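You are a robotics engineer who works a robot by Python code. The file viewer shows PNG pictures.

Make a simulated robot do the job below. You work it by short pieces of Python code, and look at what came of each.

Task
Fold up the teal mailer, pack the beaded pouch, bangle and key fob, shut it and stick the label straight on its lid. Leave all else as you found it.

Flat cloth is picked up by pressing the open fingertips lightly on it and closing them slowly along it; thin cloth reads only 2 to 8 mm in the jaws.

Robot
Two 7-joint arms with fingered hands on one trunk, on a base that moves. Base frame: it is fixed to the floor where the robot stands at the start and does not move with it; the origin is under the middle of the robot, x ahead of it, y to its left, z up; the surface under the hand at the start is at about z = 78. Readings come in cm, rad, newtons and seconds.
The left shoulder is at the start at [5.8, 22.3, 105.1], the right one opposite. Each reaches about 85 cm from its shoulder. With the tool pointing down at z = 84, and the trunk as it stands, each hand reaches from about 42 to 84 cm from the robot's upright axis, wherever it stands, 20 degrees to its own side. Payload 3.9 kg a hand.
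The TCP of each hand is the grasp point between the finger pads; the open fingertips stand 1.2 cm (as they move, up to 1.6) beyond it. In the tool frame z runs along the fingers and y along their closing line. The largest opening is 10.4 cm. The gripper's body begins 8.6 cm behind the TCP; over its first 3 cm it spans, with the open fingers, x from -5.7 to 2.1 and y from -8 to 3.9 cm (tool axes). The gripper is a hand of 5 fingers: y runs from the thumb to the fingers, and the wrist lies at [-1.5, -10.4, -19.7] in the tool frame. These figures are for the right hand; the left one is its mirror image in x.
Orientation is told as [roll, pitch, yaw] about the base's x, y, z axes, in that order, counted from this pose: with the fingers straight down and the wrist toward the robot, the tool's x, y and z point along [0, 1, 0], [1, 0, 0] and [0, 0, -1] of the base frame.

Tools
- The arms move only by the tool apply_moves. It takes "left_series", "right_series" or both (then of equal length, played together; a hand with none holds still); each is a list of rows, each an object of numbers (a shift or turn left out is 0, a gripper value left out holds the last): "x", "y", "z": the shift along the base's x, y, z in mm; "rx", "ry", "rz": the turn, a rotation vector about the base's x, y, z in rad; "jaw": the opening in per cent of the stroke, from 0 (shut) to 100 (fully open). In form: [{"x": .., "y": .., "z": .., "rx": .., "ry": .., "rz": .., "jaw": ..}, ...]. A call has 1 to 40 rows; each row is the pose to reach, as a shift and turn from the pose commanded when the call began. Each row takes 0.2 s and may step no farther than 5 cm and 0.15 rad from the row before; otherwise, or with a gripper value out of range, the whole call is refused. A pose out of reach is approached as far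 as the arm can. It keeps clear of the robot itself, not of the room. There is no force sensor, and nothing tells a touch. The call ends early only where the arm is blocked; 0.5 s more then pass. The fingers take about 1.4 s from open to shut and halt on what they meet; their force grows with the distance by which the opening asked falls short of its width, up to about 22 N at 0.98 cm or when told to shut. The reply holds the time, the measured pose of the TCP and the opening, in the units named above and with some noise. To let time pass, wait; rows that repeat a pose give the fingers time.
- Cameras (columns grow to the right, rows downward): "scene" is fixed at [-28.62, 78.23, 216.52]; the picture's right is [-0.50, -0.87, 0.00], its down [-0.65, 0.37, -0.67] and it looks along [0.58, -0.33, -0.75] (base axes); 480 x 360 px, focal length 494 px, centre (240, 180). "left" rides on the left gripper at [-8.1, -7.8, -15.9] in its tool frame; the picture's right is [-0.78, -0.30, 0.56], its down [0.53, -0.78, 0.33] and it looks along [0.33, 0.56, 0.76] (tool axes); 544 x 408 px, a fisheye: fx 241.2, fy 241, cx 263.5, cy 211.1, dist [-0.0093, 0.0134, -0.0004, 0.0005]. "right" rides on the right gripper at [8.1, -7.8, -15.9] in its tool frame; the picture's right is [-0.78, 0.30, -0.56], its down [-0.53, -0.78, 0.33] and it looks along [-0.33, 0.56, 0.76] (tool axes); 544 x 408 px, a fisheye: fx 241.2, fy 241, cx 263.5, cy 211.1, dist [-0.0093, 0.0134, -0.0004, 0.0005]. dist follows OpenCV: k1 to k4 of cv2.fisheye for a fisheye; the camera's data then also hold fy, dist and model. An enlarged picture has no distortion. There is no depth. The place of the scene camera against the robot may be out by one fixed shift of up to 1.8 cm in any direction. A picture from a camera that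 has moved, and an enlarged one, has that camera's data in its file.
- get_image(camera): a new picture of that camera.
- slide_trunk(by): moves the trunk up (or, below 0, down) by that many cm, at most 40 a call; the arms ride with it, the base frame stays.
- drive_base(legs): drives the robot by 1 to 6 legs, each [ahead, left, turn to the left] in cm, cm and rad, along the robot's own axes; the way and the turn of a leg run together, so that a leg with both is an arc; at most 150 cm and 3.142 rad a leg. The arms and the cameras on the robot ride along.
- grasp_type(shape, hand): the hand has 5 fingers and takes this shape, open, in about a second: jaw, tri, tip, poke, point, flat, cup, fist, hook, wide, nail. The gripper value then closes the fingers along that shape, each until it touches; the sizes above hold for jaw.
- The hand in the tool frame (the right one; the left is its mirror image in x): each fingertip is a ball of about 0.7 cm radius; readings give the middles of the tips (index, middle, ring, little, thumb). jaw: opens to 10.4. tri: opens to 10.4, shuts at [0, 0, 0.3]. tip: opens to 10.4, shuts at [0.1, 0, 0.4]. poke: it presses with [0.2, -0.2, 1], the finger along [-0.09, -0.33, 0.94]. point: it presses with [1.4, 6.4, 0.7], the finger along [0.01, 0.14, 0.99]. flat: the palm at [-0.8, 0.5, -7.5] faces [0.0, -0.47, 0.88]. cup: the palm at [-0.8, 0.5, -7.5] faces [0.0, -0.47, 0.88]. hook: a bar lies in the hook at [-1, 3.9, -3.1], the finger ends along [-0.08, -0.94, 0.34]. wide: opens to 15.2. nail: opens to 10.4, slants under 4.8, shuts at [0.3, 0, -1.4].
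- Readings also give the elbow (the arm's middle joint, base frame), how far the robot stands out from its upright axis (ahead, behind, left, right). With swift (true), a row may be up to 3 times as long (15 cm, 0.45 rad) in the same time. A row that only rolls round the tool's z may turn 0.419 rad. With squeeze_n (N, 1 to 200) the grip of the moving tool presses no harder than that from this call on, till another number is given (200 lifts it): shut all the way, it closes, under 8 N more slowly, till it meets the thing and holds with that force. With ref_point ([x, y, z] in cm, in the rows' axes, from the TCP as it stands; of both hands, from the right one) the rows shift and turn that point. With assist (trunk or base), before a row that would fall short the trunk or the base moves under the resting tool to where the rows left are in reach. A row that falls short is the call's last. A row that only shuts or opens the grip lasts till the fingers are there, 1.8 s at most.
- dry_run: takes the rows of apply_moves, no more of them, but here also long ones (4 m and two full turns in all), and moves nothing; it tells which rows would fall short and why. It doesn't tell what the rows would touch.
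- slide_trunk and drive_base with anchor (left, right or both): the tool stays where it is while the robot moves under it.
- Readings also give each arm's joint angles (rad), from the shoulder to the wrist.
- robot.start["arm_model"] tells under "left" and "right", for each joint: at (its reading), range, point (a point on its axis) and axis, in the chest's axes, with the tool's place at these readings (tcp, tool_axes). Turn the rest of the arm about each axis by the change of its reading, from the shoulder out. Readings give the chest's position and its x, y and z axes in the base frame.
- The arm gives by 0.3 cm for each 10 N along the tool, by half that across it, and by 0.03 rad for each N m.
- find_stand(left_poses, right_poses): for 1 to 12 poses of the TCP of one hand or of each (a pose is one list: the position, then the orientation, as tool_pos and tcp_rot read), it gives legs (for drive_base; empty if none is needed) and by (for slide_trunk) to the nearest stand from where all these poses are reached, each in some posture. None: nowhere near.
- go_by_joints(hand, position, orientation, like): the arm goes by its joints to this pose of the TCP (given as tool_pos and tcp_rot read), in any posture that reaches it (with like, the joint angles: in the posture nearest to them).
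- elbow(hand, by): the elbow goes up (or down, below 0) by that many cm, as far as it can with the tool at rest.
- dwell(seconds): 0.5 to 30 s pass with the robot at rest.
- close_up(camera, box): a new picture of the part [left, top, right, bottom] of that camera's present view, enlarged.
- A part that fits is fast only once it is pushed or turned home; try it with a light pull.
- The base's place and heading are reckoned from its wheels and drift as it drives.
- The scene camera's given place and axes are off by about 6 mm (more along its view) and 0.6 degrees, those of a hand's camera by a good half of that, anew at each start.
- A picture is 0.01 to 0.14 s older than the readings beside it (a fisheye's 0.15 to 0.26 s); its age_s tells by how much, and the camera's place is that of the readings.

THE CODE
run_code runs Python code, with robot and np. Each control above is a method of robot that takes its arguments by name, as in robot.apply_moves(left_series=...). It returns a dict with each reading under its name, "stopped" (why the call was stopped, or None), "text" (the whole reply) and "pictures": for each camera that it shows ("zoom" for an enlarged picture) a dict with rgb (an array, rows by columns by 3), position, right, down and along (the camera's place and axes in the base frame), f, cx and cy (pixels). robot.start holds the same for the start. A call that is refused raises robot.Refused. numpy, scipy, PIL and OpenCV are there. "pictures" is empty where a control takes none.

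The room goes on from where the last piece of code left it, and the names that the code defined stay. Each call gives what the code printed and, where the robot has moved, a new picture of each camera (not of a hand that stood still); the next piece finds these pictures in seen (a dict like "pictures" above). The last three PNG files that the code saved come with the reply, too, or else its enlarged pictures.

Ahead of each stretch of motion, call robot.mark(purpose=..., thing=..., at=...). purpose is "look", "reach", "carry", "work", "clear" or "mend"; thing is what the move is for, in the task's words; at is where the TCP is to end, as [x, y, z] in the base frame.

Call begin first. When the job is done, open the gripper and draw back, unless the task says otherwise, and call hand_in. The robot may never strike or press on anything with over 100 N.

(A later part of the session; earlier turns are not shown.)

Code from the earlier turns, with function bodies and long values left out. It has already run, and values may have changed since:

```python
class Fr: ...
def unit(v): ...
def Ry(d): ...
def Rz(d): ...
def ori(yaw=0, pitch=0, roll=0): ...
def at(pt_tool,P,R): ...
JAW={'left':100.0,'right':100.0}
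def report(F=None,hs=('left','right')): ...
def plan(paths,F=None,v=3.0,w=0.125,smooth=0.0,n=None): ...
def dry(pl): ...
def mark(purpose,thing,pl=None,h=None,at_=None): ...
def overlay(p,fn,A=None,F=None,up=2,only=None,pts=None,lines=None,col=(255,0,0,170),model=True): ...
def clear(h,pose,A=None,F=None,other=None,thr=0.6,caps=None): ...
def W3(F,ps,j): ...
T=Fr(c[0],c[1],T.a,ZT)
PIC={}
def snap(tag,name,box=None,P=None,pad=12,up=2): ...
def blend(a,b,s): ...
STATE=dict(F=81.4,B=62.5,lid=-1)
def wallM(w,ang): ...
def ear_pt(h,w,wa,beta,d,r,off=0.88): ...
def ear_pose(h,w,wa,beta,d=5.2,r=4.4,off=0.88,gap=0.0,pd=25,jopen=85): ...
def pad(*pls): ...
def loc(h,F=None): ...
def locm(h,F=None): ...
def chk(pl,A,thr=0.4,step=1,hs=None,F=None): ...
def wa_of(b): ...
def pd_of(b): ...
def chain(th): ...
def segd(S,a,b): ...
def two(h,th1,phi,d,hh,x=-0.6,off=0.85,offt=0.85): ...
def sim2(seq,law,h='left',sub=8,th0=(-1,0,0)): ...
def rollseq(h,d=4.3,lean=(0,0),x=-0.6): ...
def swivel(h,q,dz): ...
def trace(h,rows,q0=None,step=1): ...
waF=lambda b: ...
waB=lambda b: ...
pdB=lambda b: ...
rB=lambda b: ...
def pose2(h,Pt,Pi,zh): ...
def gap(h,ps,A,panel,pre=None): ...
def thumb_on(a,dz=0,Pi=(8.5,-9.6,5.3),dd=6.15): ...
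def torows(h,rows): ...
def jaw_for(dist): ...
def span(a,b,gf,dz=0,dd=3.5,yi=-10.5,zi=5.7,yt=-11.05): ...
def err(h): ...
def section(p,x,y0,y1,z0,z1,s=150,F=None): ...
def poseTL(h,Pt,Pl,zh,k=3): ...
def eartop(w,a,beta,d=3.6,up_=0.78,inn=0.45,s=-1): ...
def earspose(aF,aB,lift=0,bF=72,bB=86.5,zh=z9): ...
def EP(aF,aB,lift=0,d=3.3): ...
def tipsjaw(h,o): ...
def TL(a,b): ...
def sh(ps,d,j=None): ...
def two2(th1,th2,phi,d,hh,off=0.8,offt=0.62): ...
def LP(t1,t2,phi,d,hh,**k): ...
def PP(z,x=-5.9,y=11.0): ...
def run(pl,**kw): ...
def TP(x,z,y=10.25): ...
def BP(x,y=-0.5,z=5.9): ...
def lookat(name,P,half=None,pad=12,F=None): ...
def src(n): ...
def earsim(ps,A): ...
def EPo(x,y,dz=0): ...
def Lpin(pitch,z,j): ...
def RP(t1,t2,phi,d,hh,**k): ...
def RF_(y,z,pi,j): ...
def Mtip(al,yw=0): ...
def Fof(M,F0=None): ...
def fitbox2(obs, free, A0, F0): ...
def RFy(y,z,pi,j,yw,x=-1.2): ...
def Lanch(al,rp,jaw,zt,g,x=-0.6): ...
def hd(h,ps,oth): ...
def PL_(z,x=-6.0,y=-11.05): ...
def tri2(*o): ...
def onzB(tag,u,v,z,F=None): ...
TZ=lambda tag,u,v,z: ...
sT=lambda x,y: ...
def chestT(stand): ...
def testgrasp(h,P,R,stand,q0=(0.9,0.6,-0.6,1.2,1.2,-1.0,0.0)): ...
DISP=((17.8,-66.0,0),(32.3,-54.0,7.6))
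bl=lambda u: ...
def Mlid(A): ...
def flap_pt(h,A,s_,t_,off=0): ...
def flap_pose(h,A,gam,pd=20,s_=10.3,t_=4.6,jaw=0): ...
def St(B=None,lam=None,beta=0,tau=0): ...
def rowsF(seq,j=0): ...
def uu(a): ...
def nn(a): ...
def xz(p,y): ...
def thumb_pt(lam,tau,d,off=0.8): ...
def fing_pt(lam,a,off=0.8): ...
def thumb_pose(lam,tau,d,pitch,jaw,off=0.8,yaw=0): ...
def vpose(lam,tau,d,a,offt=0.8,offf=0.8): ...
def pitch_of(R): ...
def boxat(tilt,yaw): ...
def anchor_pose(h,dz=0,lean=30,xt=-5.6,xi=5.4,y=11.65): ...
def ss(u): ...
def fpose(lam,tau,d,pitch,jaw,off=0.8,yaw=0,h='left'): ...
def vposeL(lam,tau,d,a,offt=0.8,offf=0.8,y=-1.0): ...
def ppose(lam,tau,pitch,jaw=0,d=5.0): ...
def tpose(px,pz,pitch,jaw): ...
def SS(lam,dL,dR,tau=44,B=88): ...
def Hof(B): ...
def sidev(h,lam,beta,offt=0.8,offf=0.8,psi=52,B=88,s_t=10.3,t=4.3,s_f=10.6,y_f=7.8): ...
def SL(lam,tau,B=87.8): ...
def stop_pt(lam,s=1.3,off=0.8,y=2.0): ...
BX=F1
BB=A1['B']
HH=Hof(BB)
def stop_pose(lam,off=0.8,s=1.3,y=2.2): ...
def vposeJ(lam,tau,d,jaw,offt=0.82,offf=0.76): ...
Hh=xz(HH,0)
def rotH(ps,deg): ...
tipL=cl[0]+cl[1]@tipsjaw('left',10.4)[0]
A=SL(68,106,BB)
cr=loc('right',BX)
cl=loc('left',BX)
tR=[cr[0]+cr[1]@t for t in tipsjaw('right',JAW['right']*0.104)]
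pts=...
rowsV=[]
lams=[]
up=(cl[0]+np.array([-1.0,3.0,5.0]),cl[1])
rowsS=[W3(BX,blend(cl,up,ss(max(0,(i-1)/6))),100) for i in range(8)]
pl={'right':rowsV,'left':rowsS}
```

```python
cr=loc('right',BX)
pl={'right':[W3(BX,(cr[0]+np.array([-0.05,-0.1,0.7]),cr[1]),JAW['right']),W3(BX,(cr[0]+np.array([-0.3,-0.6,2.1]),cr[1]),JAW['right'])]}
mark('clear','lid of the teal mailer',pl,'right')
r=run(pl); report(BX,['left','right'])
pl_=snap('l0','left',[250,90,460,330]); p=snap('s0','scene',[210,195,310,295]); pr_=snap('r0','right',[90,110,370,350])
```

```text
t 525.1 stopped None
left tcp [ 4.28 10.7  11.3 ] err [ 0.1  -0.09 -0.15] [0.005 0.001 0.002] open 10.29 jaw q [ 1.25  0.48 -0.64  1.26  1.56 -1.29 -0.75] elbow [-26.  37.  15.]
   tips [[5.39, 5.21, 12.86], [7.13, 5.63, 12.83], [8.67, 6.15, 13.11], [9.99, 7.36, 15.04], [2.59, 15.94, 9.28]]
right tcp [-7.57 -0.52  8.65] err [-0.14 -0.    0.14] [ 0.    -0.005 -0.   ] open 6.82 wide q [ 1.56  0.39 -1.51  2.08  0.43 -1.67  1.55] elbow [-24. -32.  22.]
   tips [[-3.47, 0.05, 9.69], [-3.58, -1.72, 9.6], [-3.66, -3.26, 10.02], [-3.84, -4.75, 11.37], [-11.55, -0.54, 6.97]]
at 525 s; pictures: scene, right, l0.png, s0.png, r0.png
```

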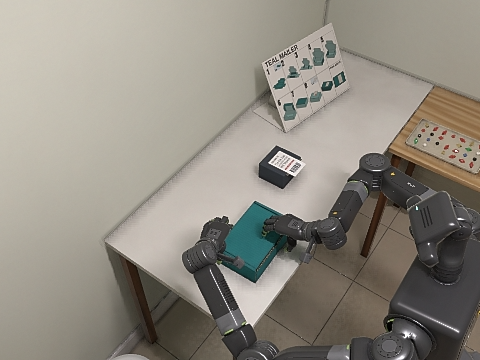

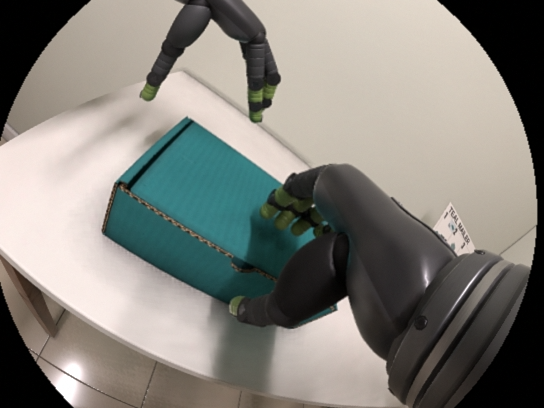

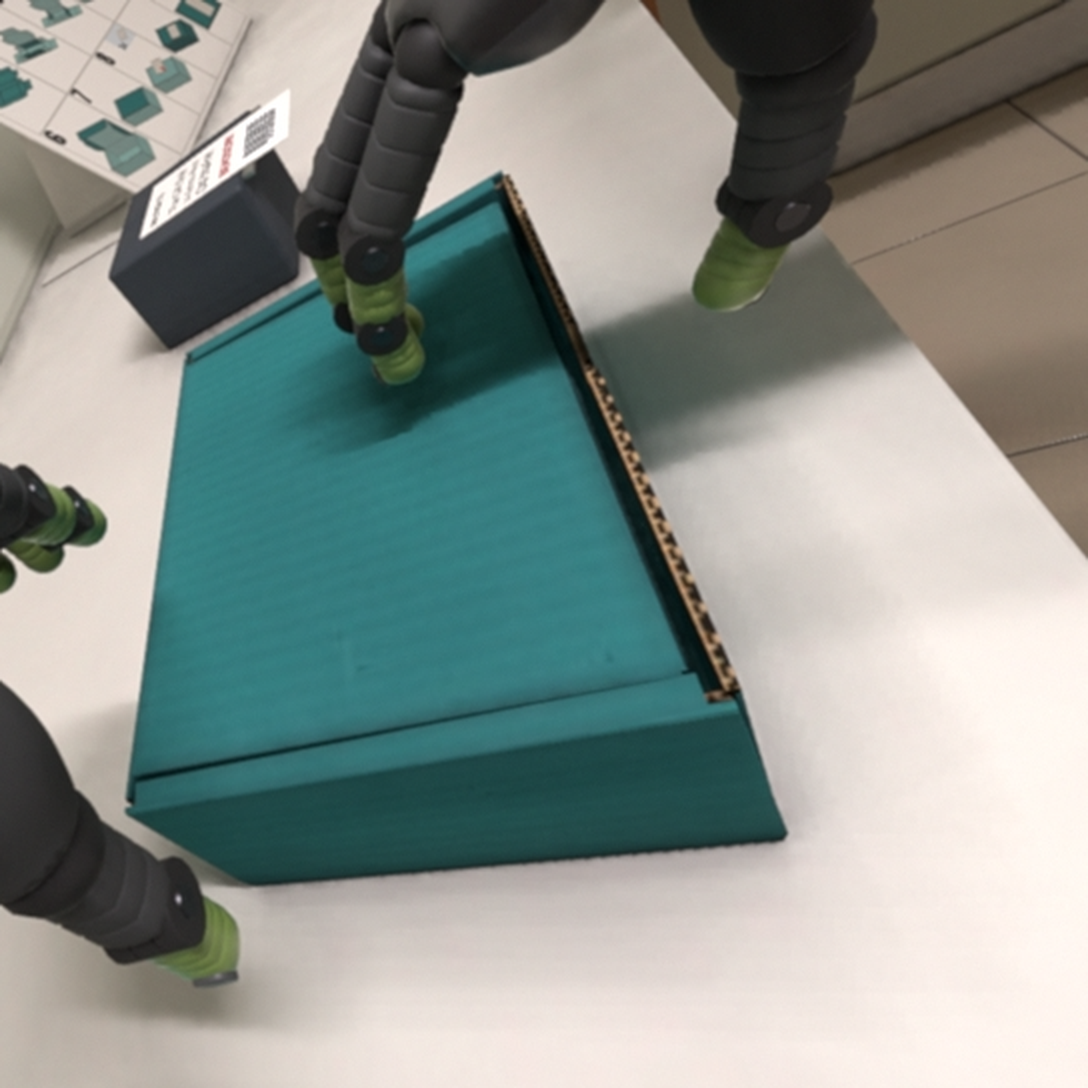

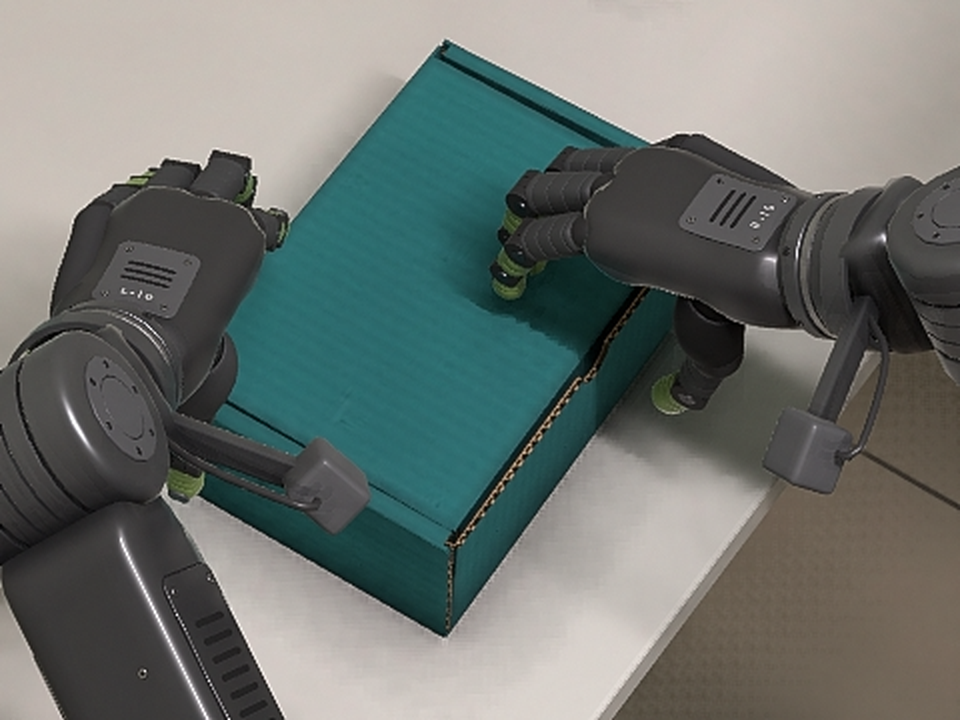

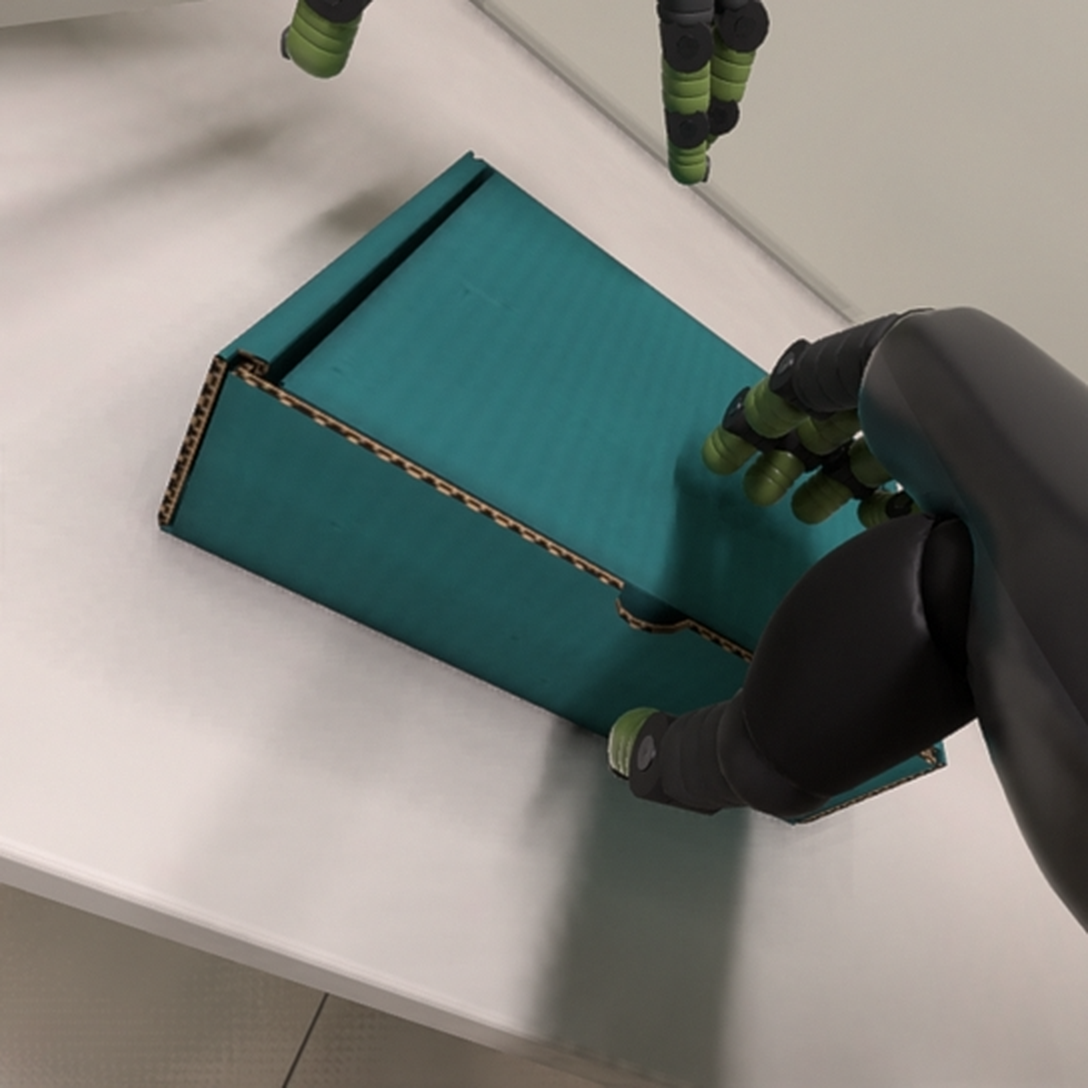

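```python
p=snap('sL','scene',[252,138,316,194]); p=snap('lL','left',[250,70,330,150]); p=snap('sC','scene',[300,60,355,115])
```

```text
at 525 s; pictures: sL.png, lL.png, sC.png
```

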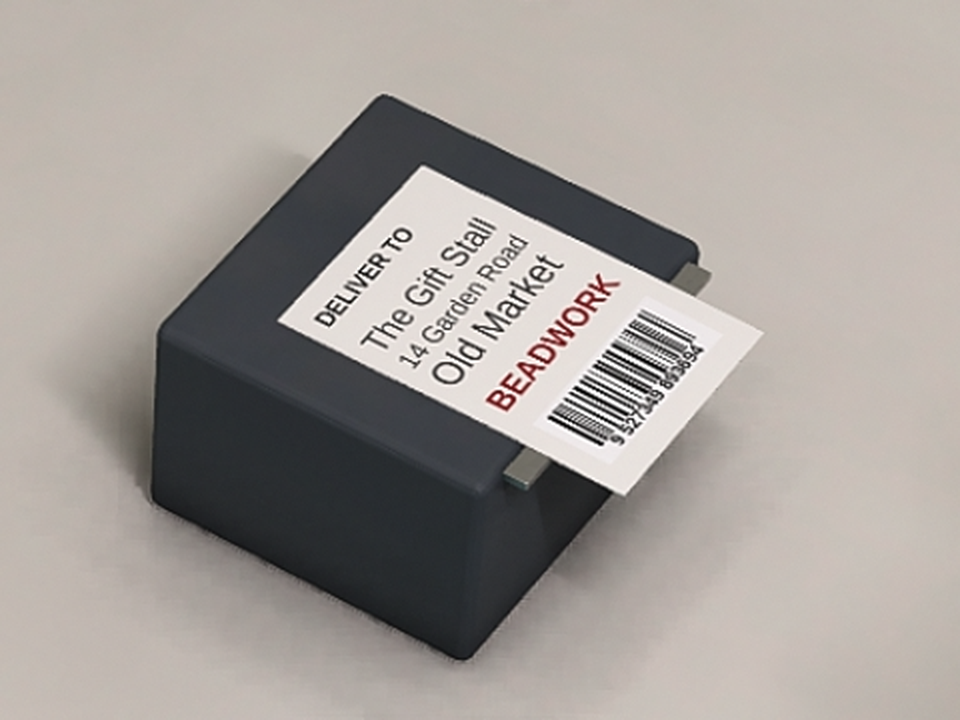

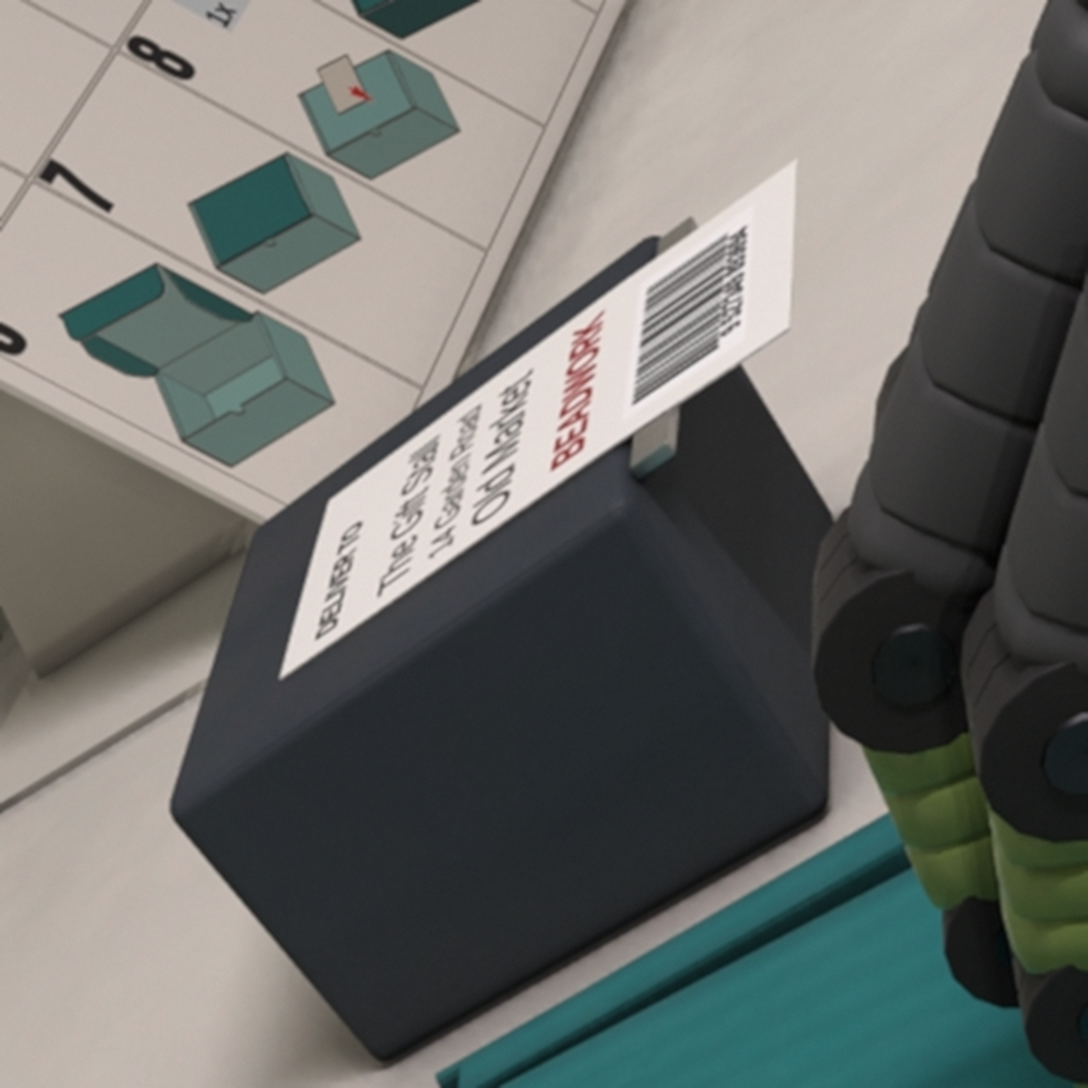

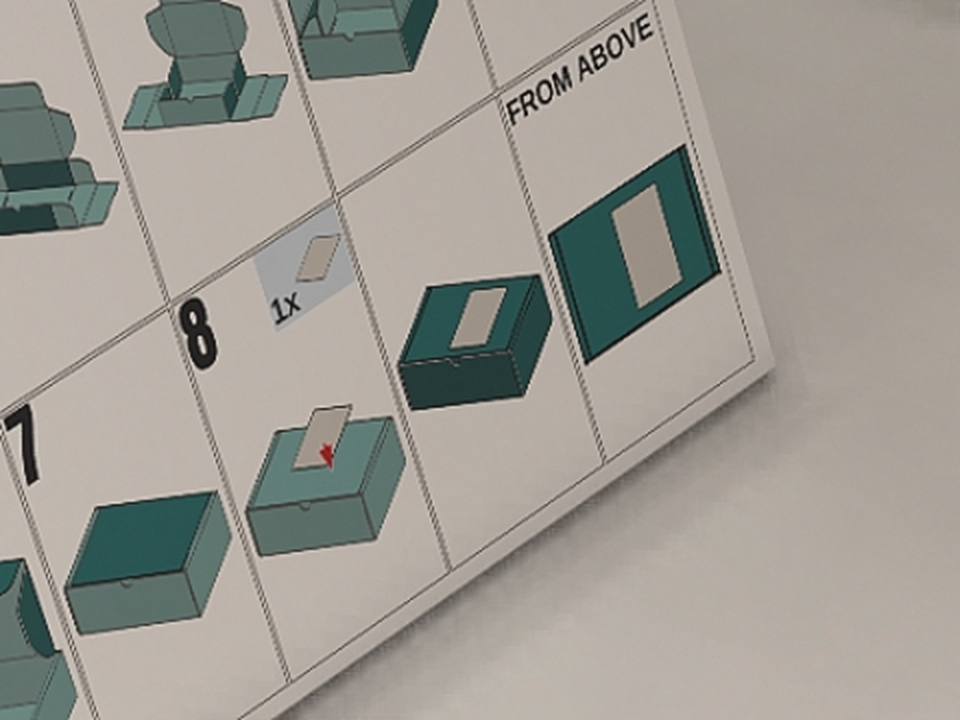

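```python
p=snap('sC','scene',[326,68,348,90])
cs={'FL':((277,320),(279,679)),'FR':((421,165),(330,497)),'NR':((763,331),(797,159)),'NL':((626,495),(789,327))}
LC={}
for k,(a,b) in cs.items():
    P,e=tri2(('sL',*a),('lL',*b)); LC[k]=P; print(k,T.l(P).round(2),round(e,2),'scene z7.35',np.round(onzB('sL',*a,7.35,T),2))
for k,a,b in (('barL',(526,487),(674,447)),('barR',(711,271),(692,218))):
    P,e=tri2(('sL',*a),('lL',*b)); print(k,T.l(P).round(2),round(e,2))
```

```text
Traceback (most recent call last):
  File "code343", line 5, in <module>
    P,e=tri2(('sL',*a),('lL',*b)); LC[k]=P; print(k,T.l(P).round(2),round(e,2),'scene z7.35',np.round(onzB('sL',*a,7.35,T),2))
                                                                    ~~~~~^^^^^
TypeError: type numpy.ndarray doesn't define __round__ method
at 525 s; pictures: sC.png
```

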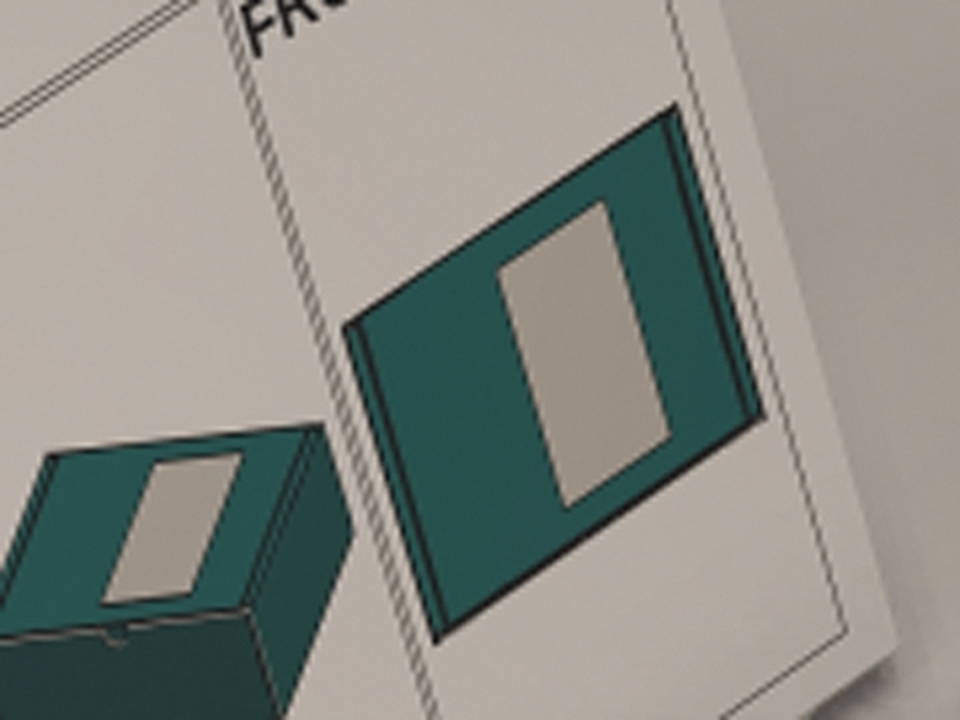

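```python
import cv2
Hc=cv2.getPerspectiveTransform(np.float32([[343,326],[677,103],[766,416],[435,644]]),np.float32([[7.65,11.65],[7.65,-11.65],[-7.65,-11.65],[-7.65,11.65]]))
Lc=cv2.perspectiveTransform(np.float32([[[496,269],[603,199],[672,437],[566,511]]]),Hc)[0]; print(Lc.round(2),Lc.mean(0).round(2))
LC={}
for k,(a,b) in cs.items():
    P,e=tri2(('sL',*a),('lL',*b)); LC[k]=P; print(k,T.l(P).round(2),np.round(e,2),'scene z7.35',np.round(onzB('sL',*a,7.35,T),2))
for k,a,b in (('barL',(526,487),(674,447)),('barR',(711,271),(692,218))):
    P,e=tri2(('sL',*a),('lL',*b)); print(k,T.l(P).round(2),np.round(e,2))
print(DISP)
```

```text
[[ 5.82  1.84]
 [ 5.75 -5.62]
 [-5.86 -5.69]
 [-5.91  1.81]] [-0.05 -1.91]
FL [ 29.36 -56.21   7.47] [0.17 0.17] scene z7.35 [ 29.58 -56.27   7.35]
FR [ 29.32 -63.68   7.57] [0.21 0.21] scene z7.35 [ 29.64 -63.84   7.35]
NR [ 17.96 -63.75   7.47] [0.17 0.17] scene z7.35 [ 18.2  -63.89   7.35]
NL [ 17.89 -56.23   7.44] [0.12 0.12] scene z7.35 [ 18.06 -56.32   7.35]
barL [ 20.3  -55.02   7.28] [0.18 0.18]
barR [ 20.41 -65.     7.39] [0.17 0.17]
((17.8, -66.0, 0), (32.3, -54.0, 7.6))
at 525 s; pictures: none, as the robot has not moved
```

```python
STATE.update(B=89,lid=92,tuck=87,dL=88,dR=88)
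ACL=dict(STATE)
PITG=64; Rg=ori(0,PITG,0)
gT=at([0,0,0.35],[19.5,-60.0,7.42],Rg); print(np.round(gT[0],2))
cT=loc('right',T); print(np.round(cT[0],1))
preT=(gT[0]+np.array([-4.2,0,0.25]),Rg)
wp=[(np.array([10.5,-33,13.0]),blend(cT,preT,0.2)[1],55,2.6),(np.array([13.2,-45,12.5]),blend(cT,preT,0.65)[1],38,3.6),(np.array([13.6,-56.5,9.2]),Rg,32,3.4),preT+(32,1.6)]
pl=plan({'right':wp},T,smooth=0.6); print(len(pl['right'])); chk(pl,ACL,thr=1.3); q=trace('right',pl['right'],step=2); r_=dry(pl)
print(clear('right',W3(T,gT,0),None,thr=3),clear('right',W3(T,gT,32),None,thr=3))
```

```text
[ 19.19 -60.     7.57]
[  8.4 -28.6   8.4]
14
0 0.0 [ 1.57  0.41 -1.52  2.08  0.42 -1.66  1.55] el [-24. -33.  22.] wr [-24.  -3.  24.] 35.0
2 0.0 [ 1.62  0.52 -1.52  2.15  0.35 -1.62  1.54] el [-25. -36.  24.] wr [-24.  -6.  25.] 34.0
4 0.0 [ 1.56  0.72 -1.57  2.24  0.09 -1.5   1.56] el [-29. -42.  23.] wr [-25. -12.  22.] 31.0
6 0.0 [ 1.43  0.93 -1.59  2.25 -0.24 -1.31  1.63] el [-35. -47.  21.] wr [-25. -18.  18.] 31.0
8 0.0 [ 1.27  1.1  -1.57  2.19 -0.58 -1.15  1.82] el [-40. -50.  20.] wr [-25. -24.  13.] 32.0
10 0.0 [ 1.13  1.2  -1.53  2.08 -0.89 -1.07  2.07] el [-44. -51.  19.] wr [-25. -30.   9.] 35.0
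12 0.0 [ 1.08  1.22 -1.48  2.   -0.96 -1.01  2.17] el [-45. -51.  19.] wr [-24. -32.   7.] 38.0
13 0.0 [ 1.05  1.22 -1.45  1.97 -0.97 -0.99  2.19] el [-45. -51.  19.] wr [-24. -33.   7.] 38.0
dry 14 every row is in reach
right fingertips at the last pose, as now bent (base frame): [[65.4, 0.6, 89.7], [66.1, -1.0, 89.6], [66.5, -2.6, 89.9], [66.2, -4.4, 90.6], [62.3, -1.6, 82.1]]
['table:wrist 2.6', 'disp:td -1.7'] ['table:wrist 2.6', 'disp:td -1.4']
at 525 s; pictures: scene
```

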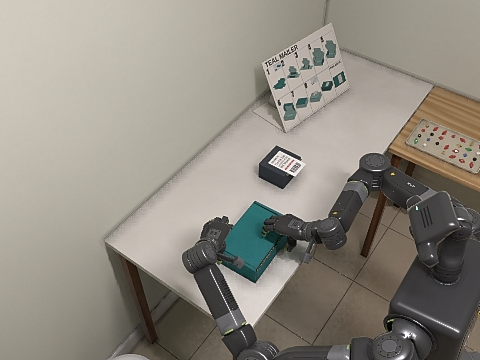

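```python
mark('reach','label',pl,'right')
r=run(pl); report(T,['right'])
pr_=snap('r0','right',[170,120,400,350]); p=snap('s0','scene',[252,138,332,208]); p=snap('s1','scene',[210,195,310,295])
LT=np.array([T.l(LC[k]) for k in ('FL','FR','NR','NL','FL')])
overlay(PIC['r0'],'r0.png',None,T,lines=[LT],model=False)
```

```text
t 529.0 stopped None
right tcp [ 14.82 -60.17   7.94] err [-0.17 -0.17  0.12] [-0.002  0.003  0.008] open 3.4 wide q [ 1.28  1.24 -1.71  1.99 -0.96 -1.04  2.25] elbow [-27. -81.  21.]
   tips [[16.2, -59.57, 9.79], [16.27, -61.34, 9.85], [15.88, -62.85, 10.21], [15.01, -64.35, 10.77], [13.99, -60.17, 5.65]]
at 529 s; pictures: scene, right, s0.png, s1.png, r0.png
```

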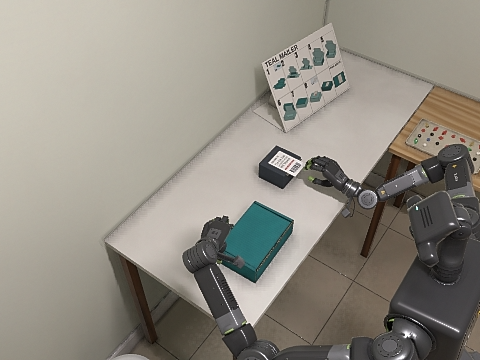

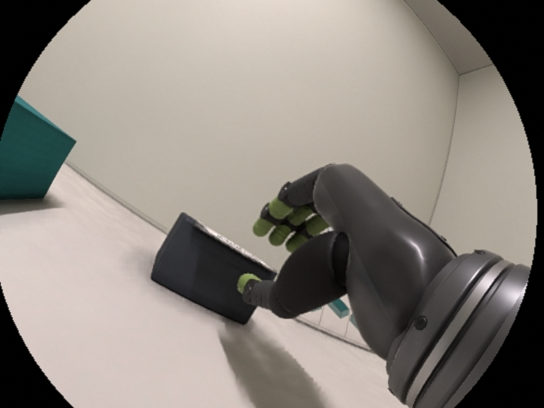

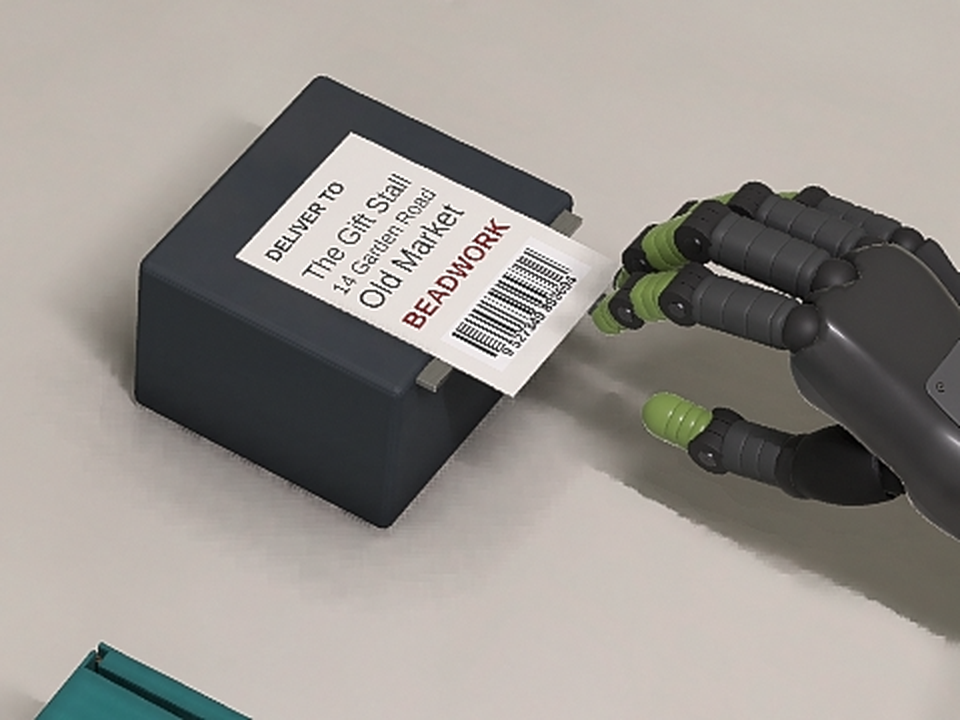

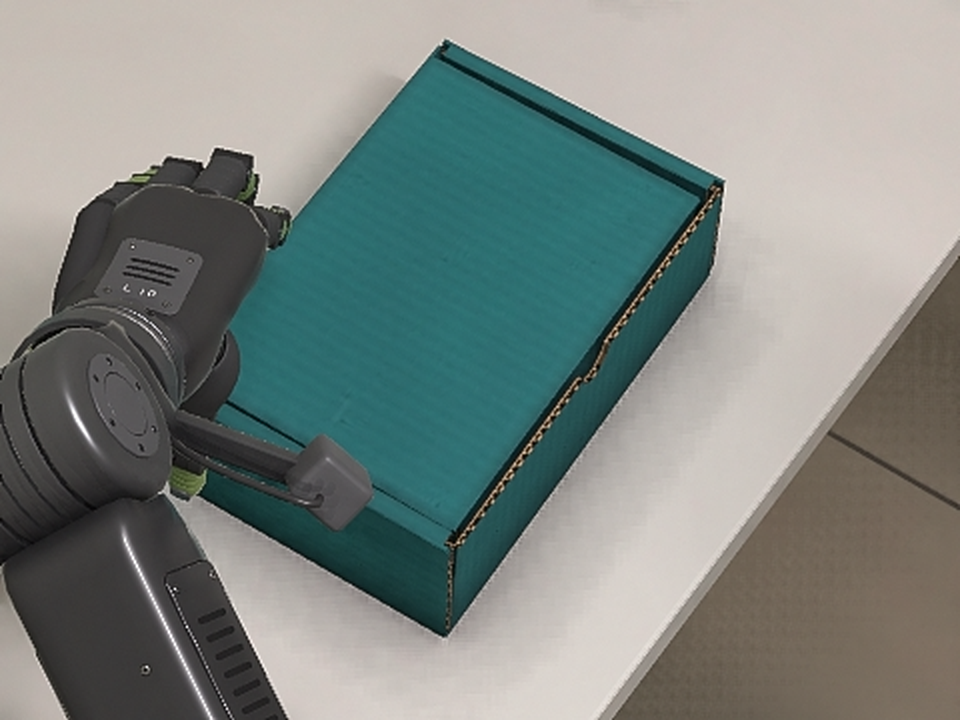

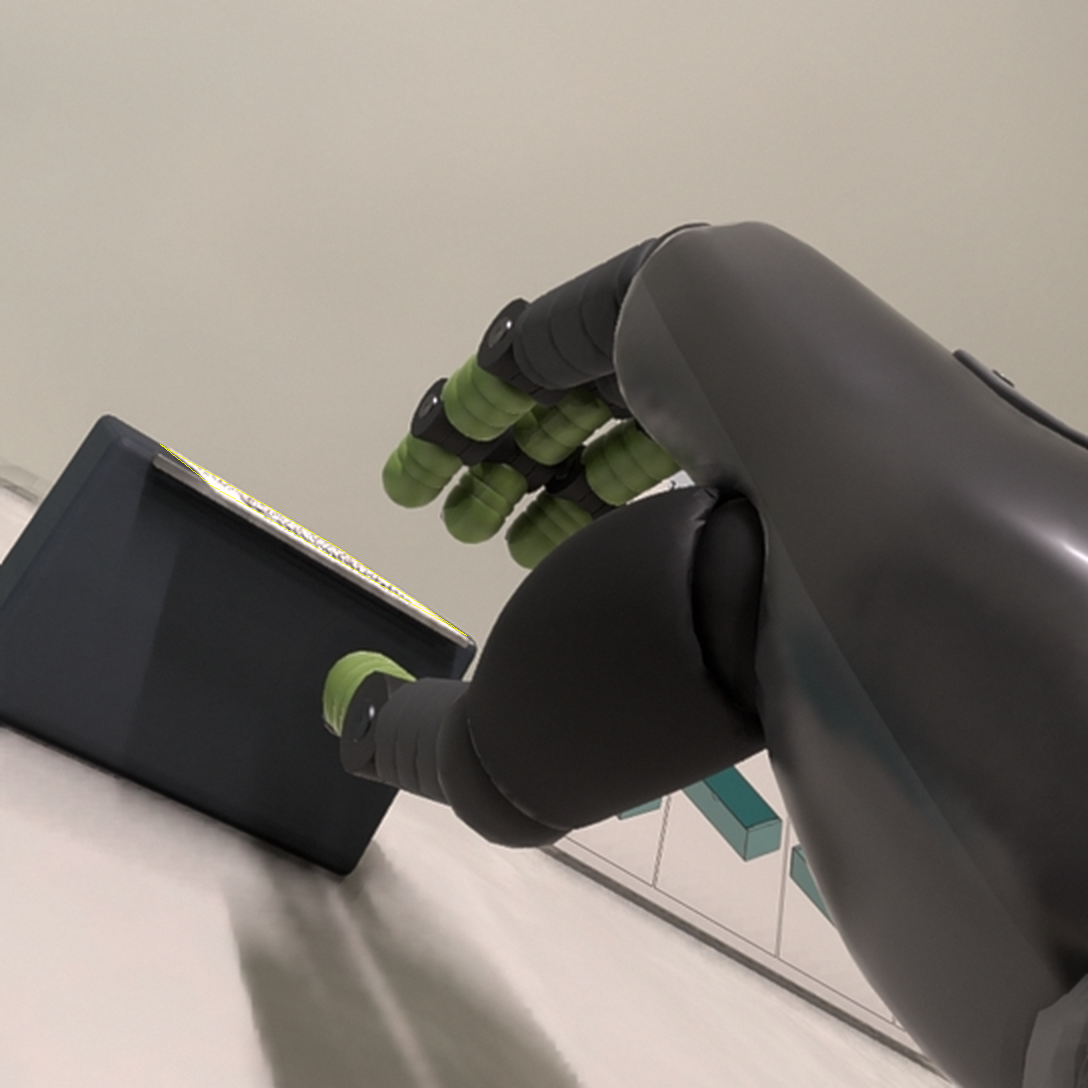

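```python
Rg2=Rz(-0.3)@Rg
g2=gT[0]+np.array([0.17,0.15,-0.12])
pl=plan({'right':[(g2+[-1.0,0,0.05],Rg2,22,1.5),(g2,Rg2,18,0.7)]},T); pl['right'].append((pl['right'][-1][0],pl['right'][-1][1],0.0)); print(len(pl['right']))
mark('reach','label',pl,'right')
r=run(pl,squeeze_n=8); report(T,['right'])
pr_=snap('r0','right',[130,150,360,380]); p=snap('s0','scene',[252,138,332,208]); pl_=snap('l0','left',[250,70,340,160])
overlay(PIC['s0'],'s0.png',None,T,lines=[LT],model=False); overlay(PIC['r0'],'r0.png',None,T,lines=[LT],model=False)
```

```text
6
t 531.7 stopped None
right tcp [ 19.17 -59.95   7.78] err [-0.19 -0.1   0.33] [-0.002  0.     0.001] open 0.01 wide q [ 1.3   1.14 -1.67  1.84 -0.92 -0.98  2.26] elbow [-24. -79.  20.]
   tips [[19.86, -59.38, 8.04], [19.87, -61.1, 8.18], [19.44, -62.71, 8.12], [18.23, -64.17, 8.6], [19.14, -59.9, 6.98]]
at 532 s; pictures: scene, right, l0.png, s0.png, r0.png
```

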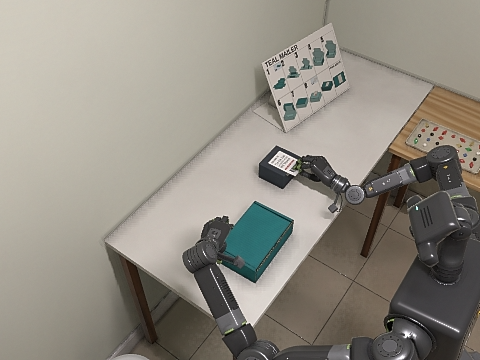

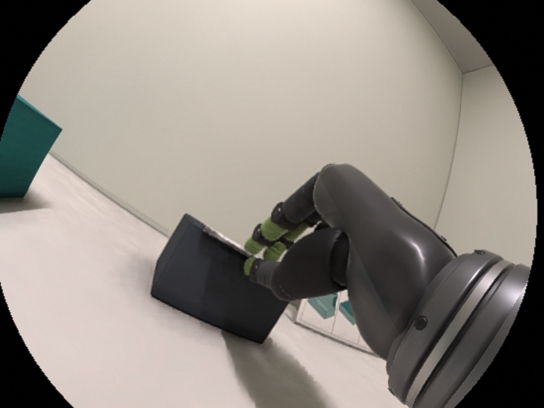

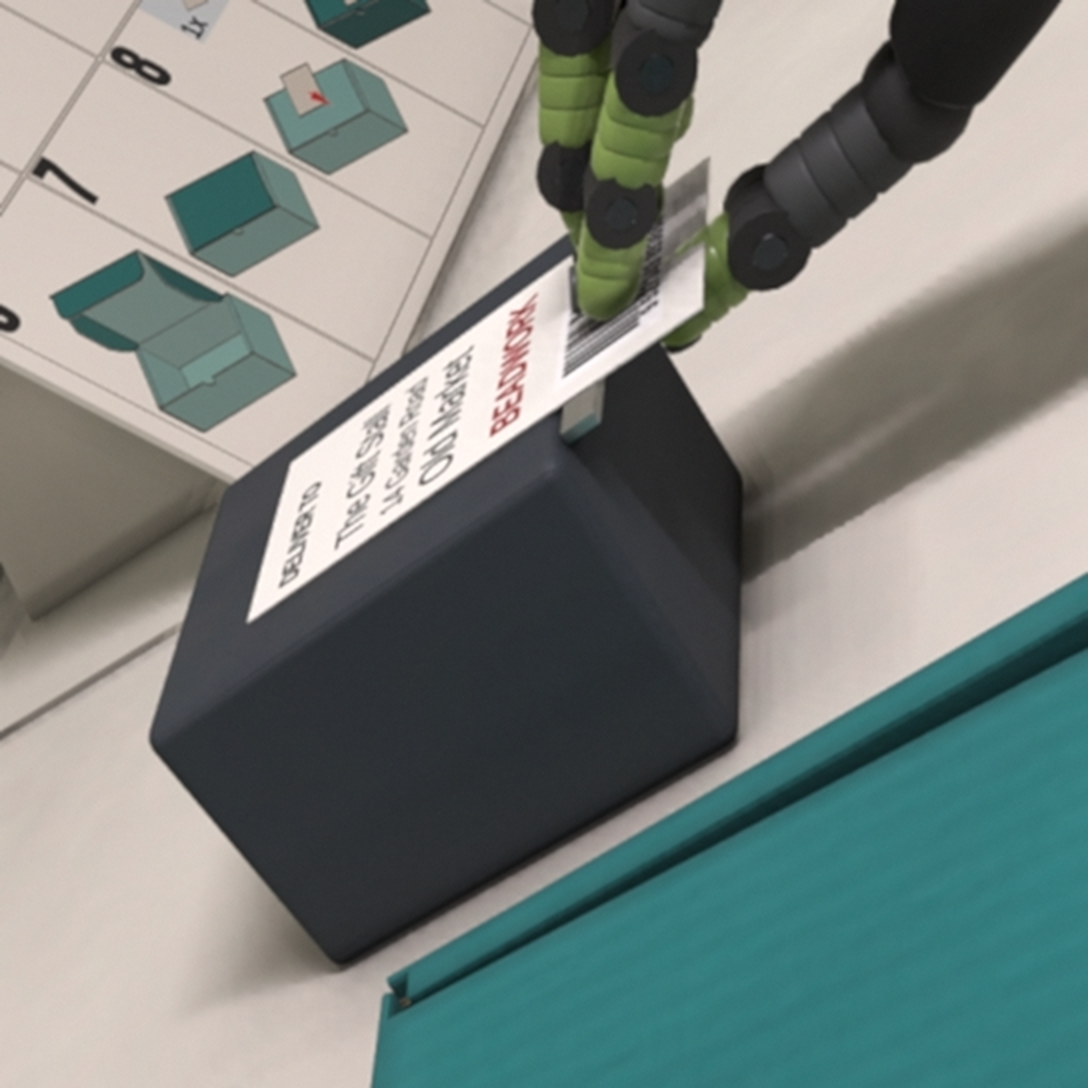

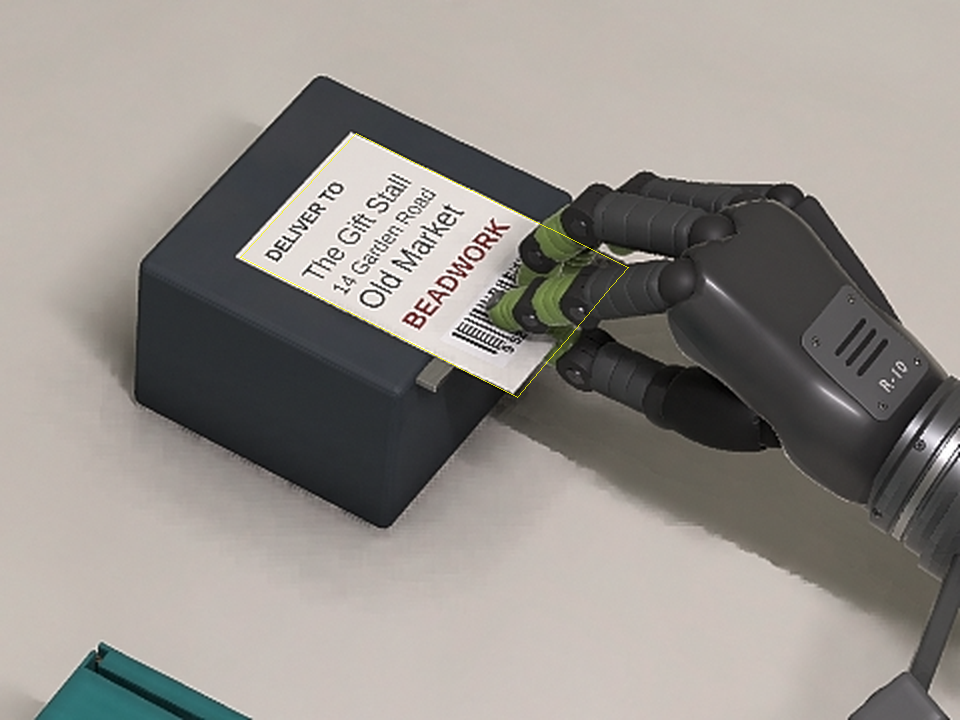

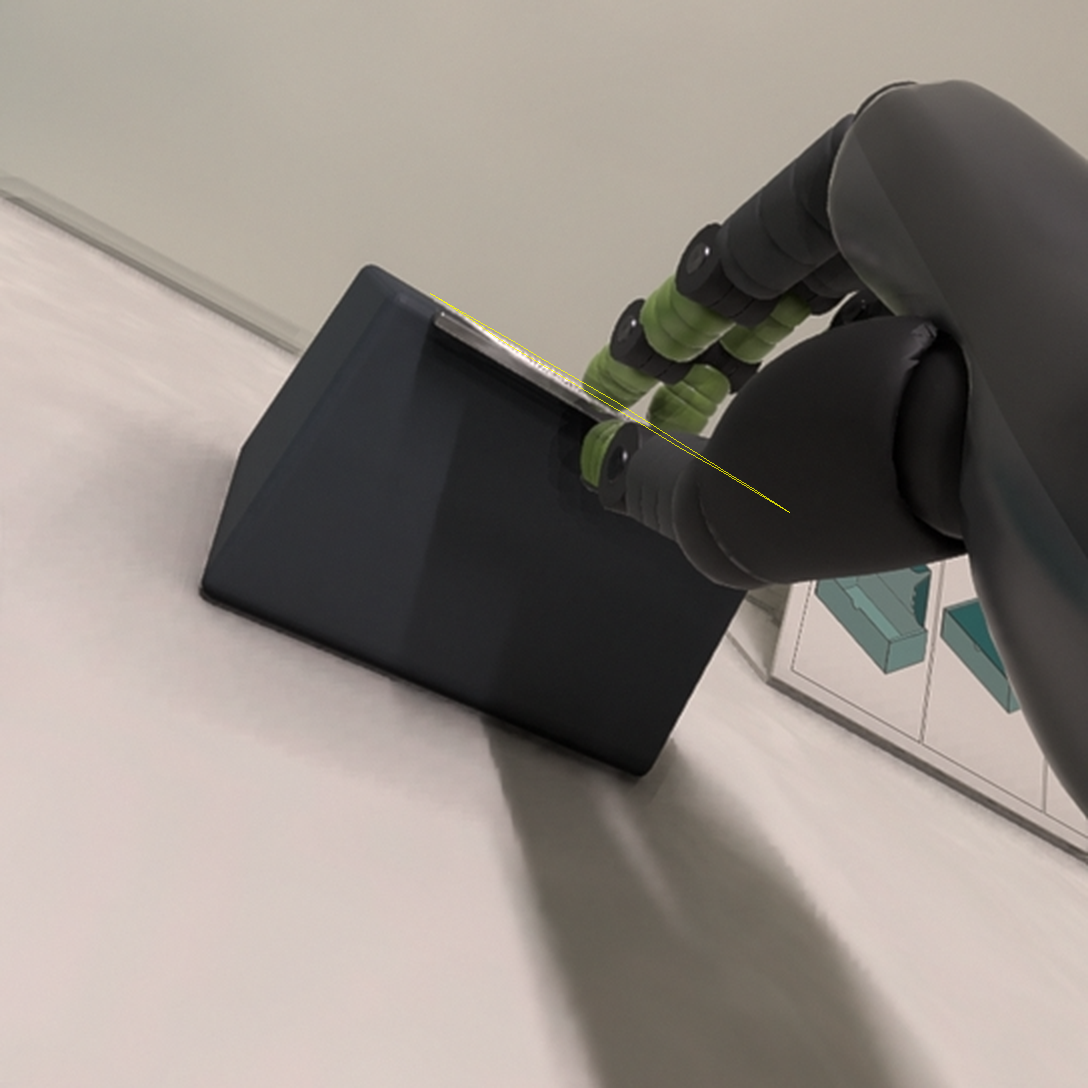

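```python
cT=loc('right',T)
pl={'right':[W3(T,(cT[0]+np.array(d),cT[1]),0.0) for d in ([-0.1,0,0.5],[-0.4,0,1.4],[-0.8,0.1,2.6],[-1.3,0.3,4.2],[-1.7,0.6,5.6],[-1.9,0.9,6.3])]}
mark('carry','label',pl,'right')
r=run(pl); report(T,['right'])
pr_=snap('r0','right',[130,150,360,380]); p=snap('s0','scene',[252,128,332,198]); pl_=snap('l0','left',[240,40,350,150])
```

```text
t 533.3 stopped None
right tcp [ 17.4  -59.05  13.92] err [-0.05 -0.1   0.17] [-0.002  0.003  0.005] open 0.01 wide q [ 1.38  1.23 -1.63  2.02 -0.76 -0.96  2.09] elbow [-26. -80.  23.]
   tips [[17.88, -58.48, 14.07], [18.02, -60.17, 14.25], [17.37, -61.86, 14.04], [16.36, -63.31, 14.63], [17.34, -59.07, 13.24]]
at 533 s; pictures: scene, right, r0.png, s0.png, l0.png
```

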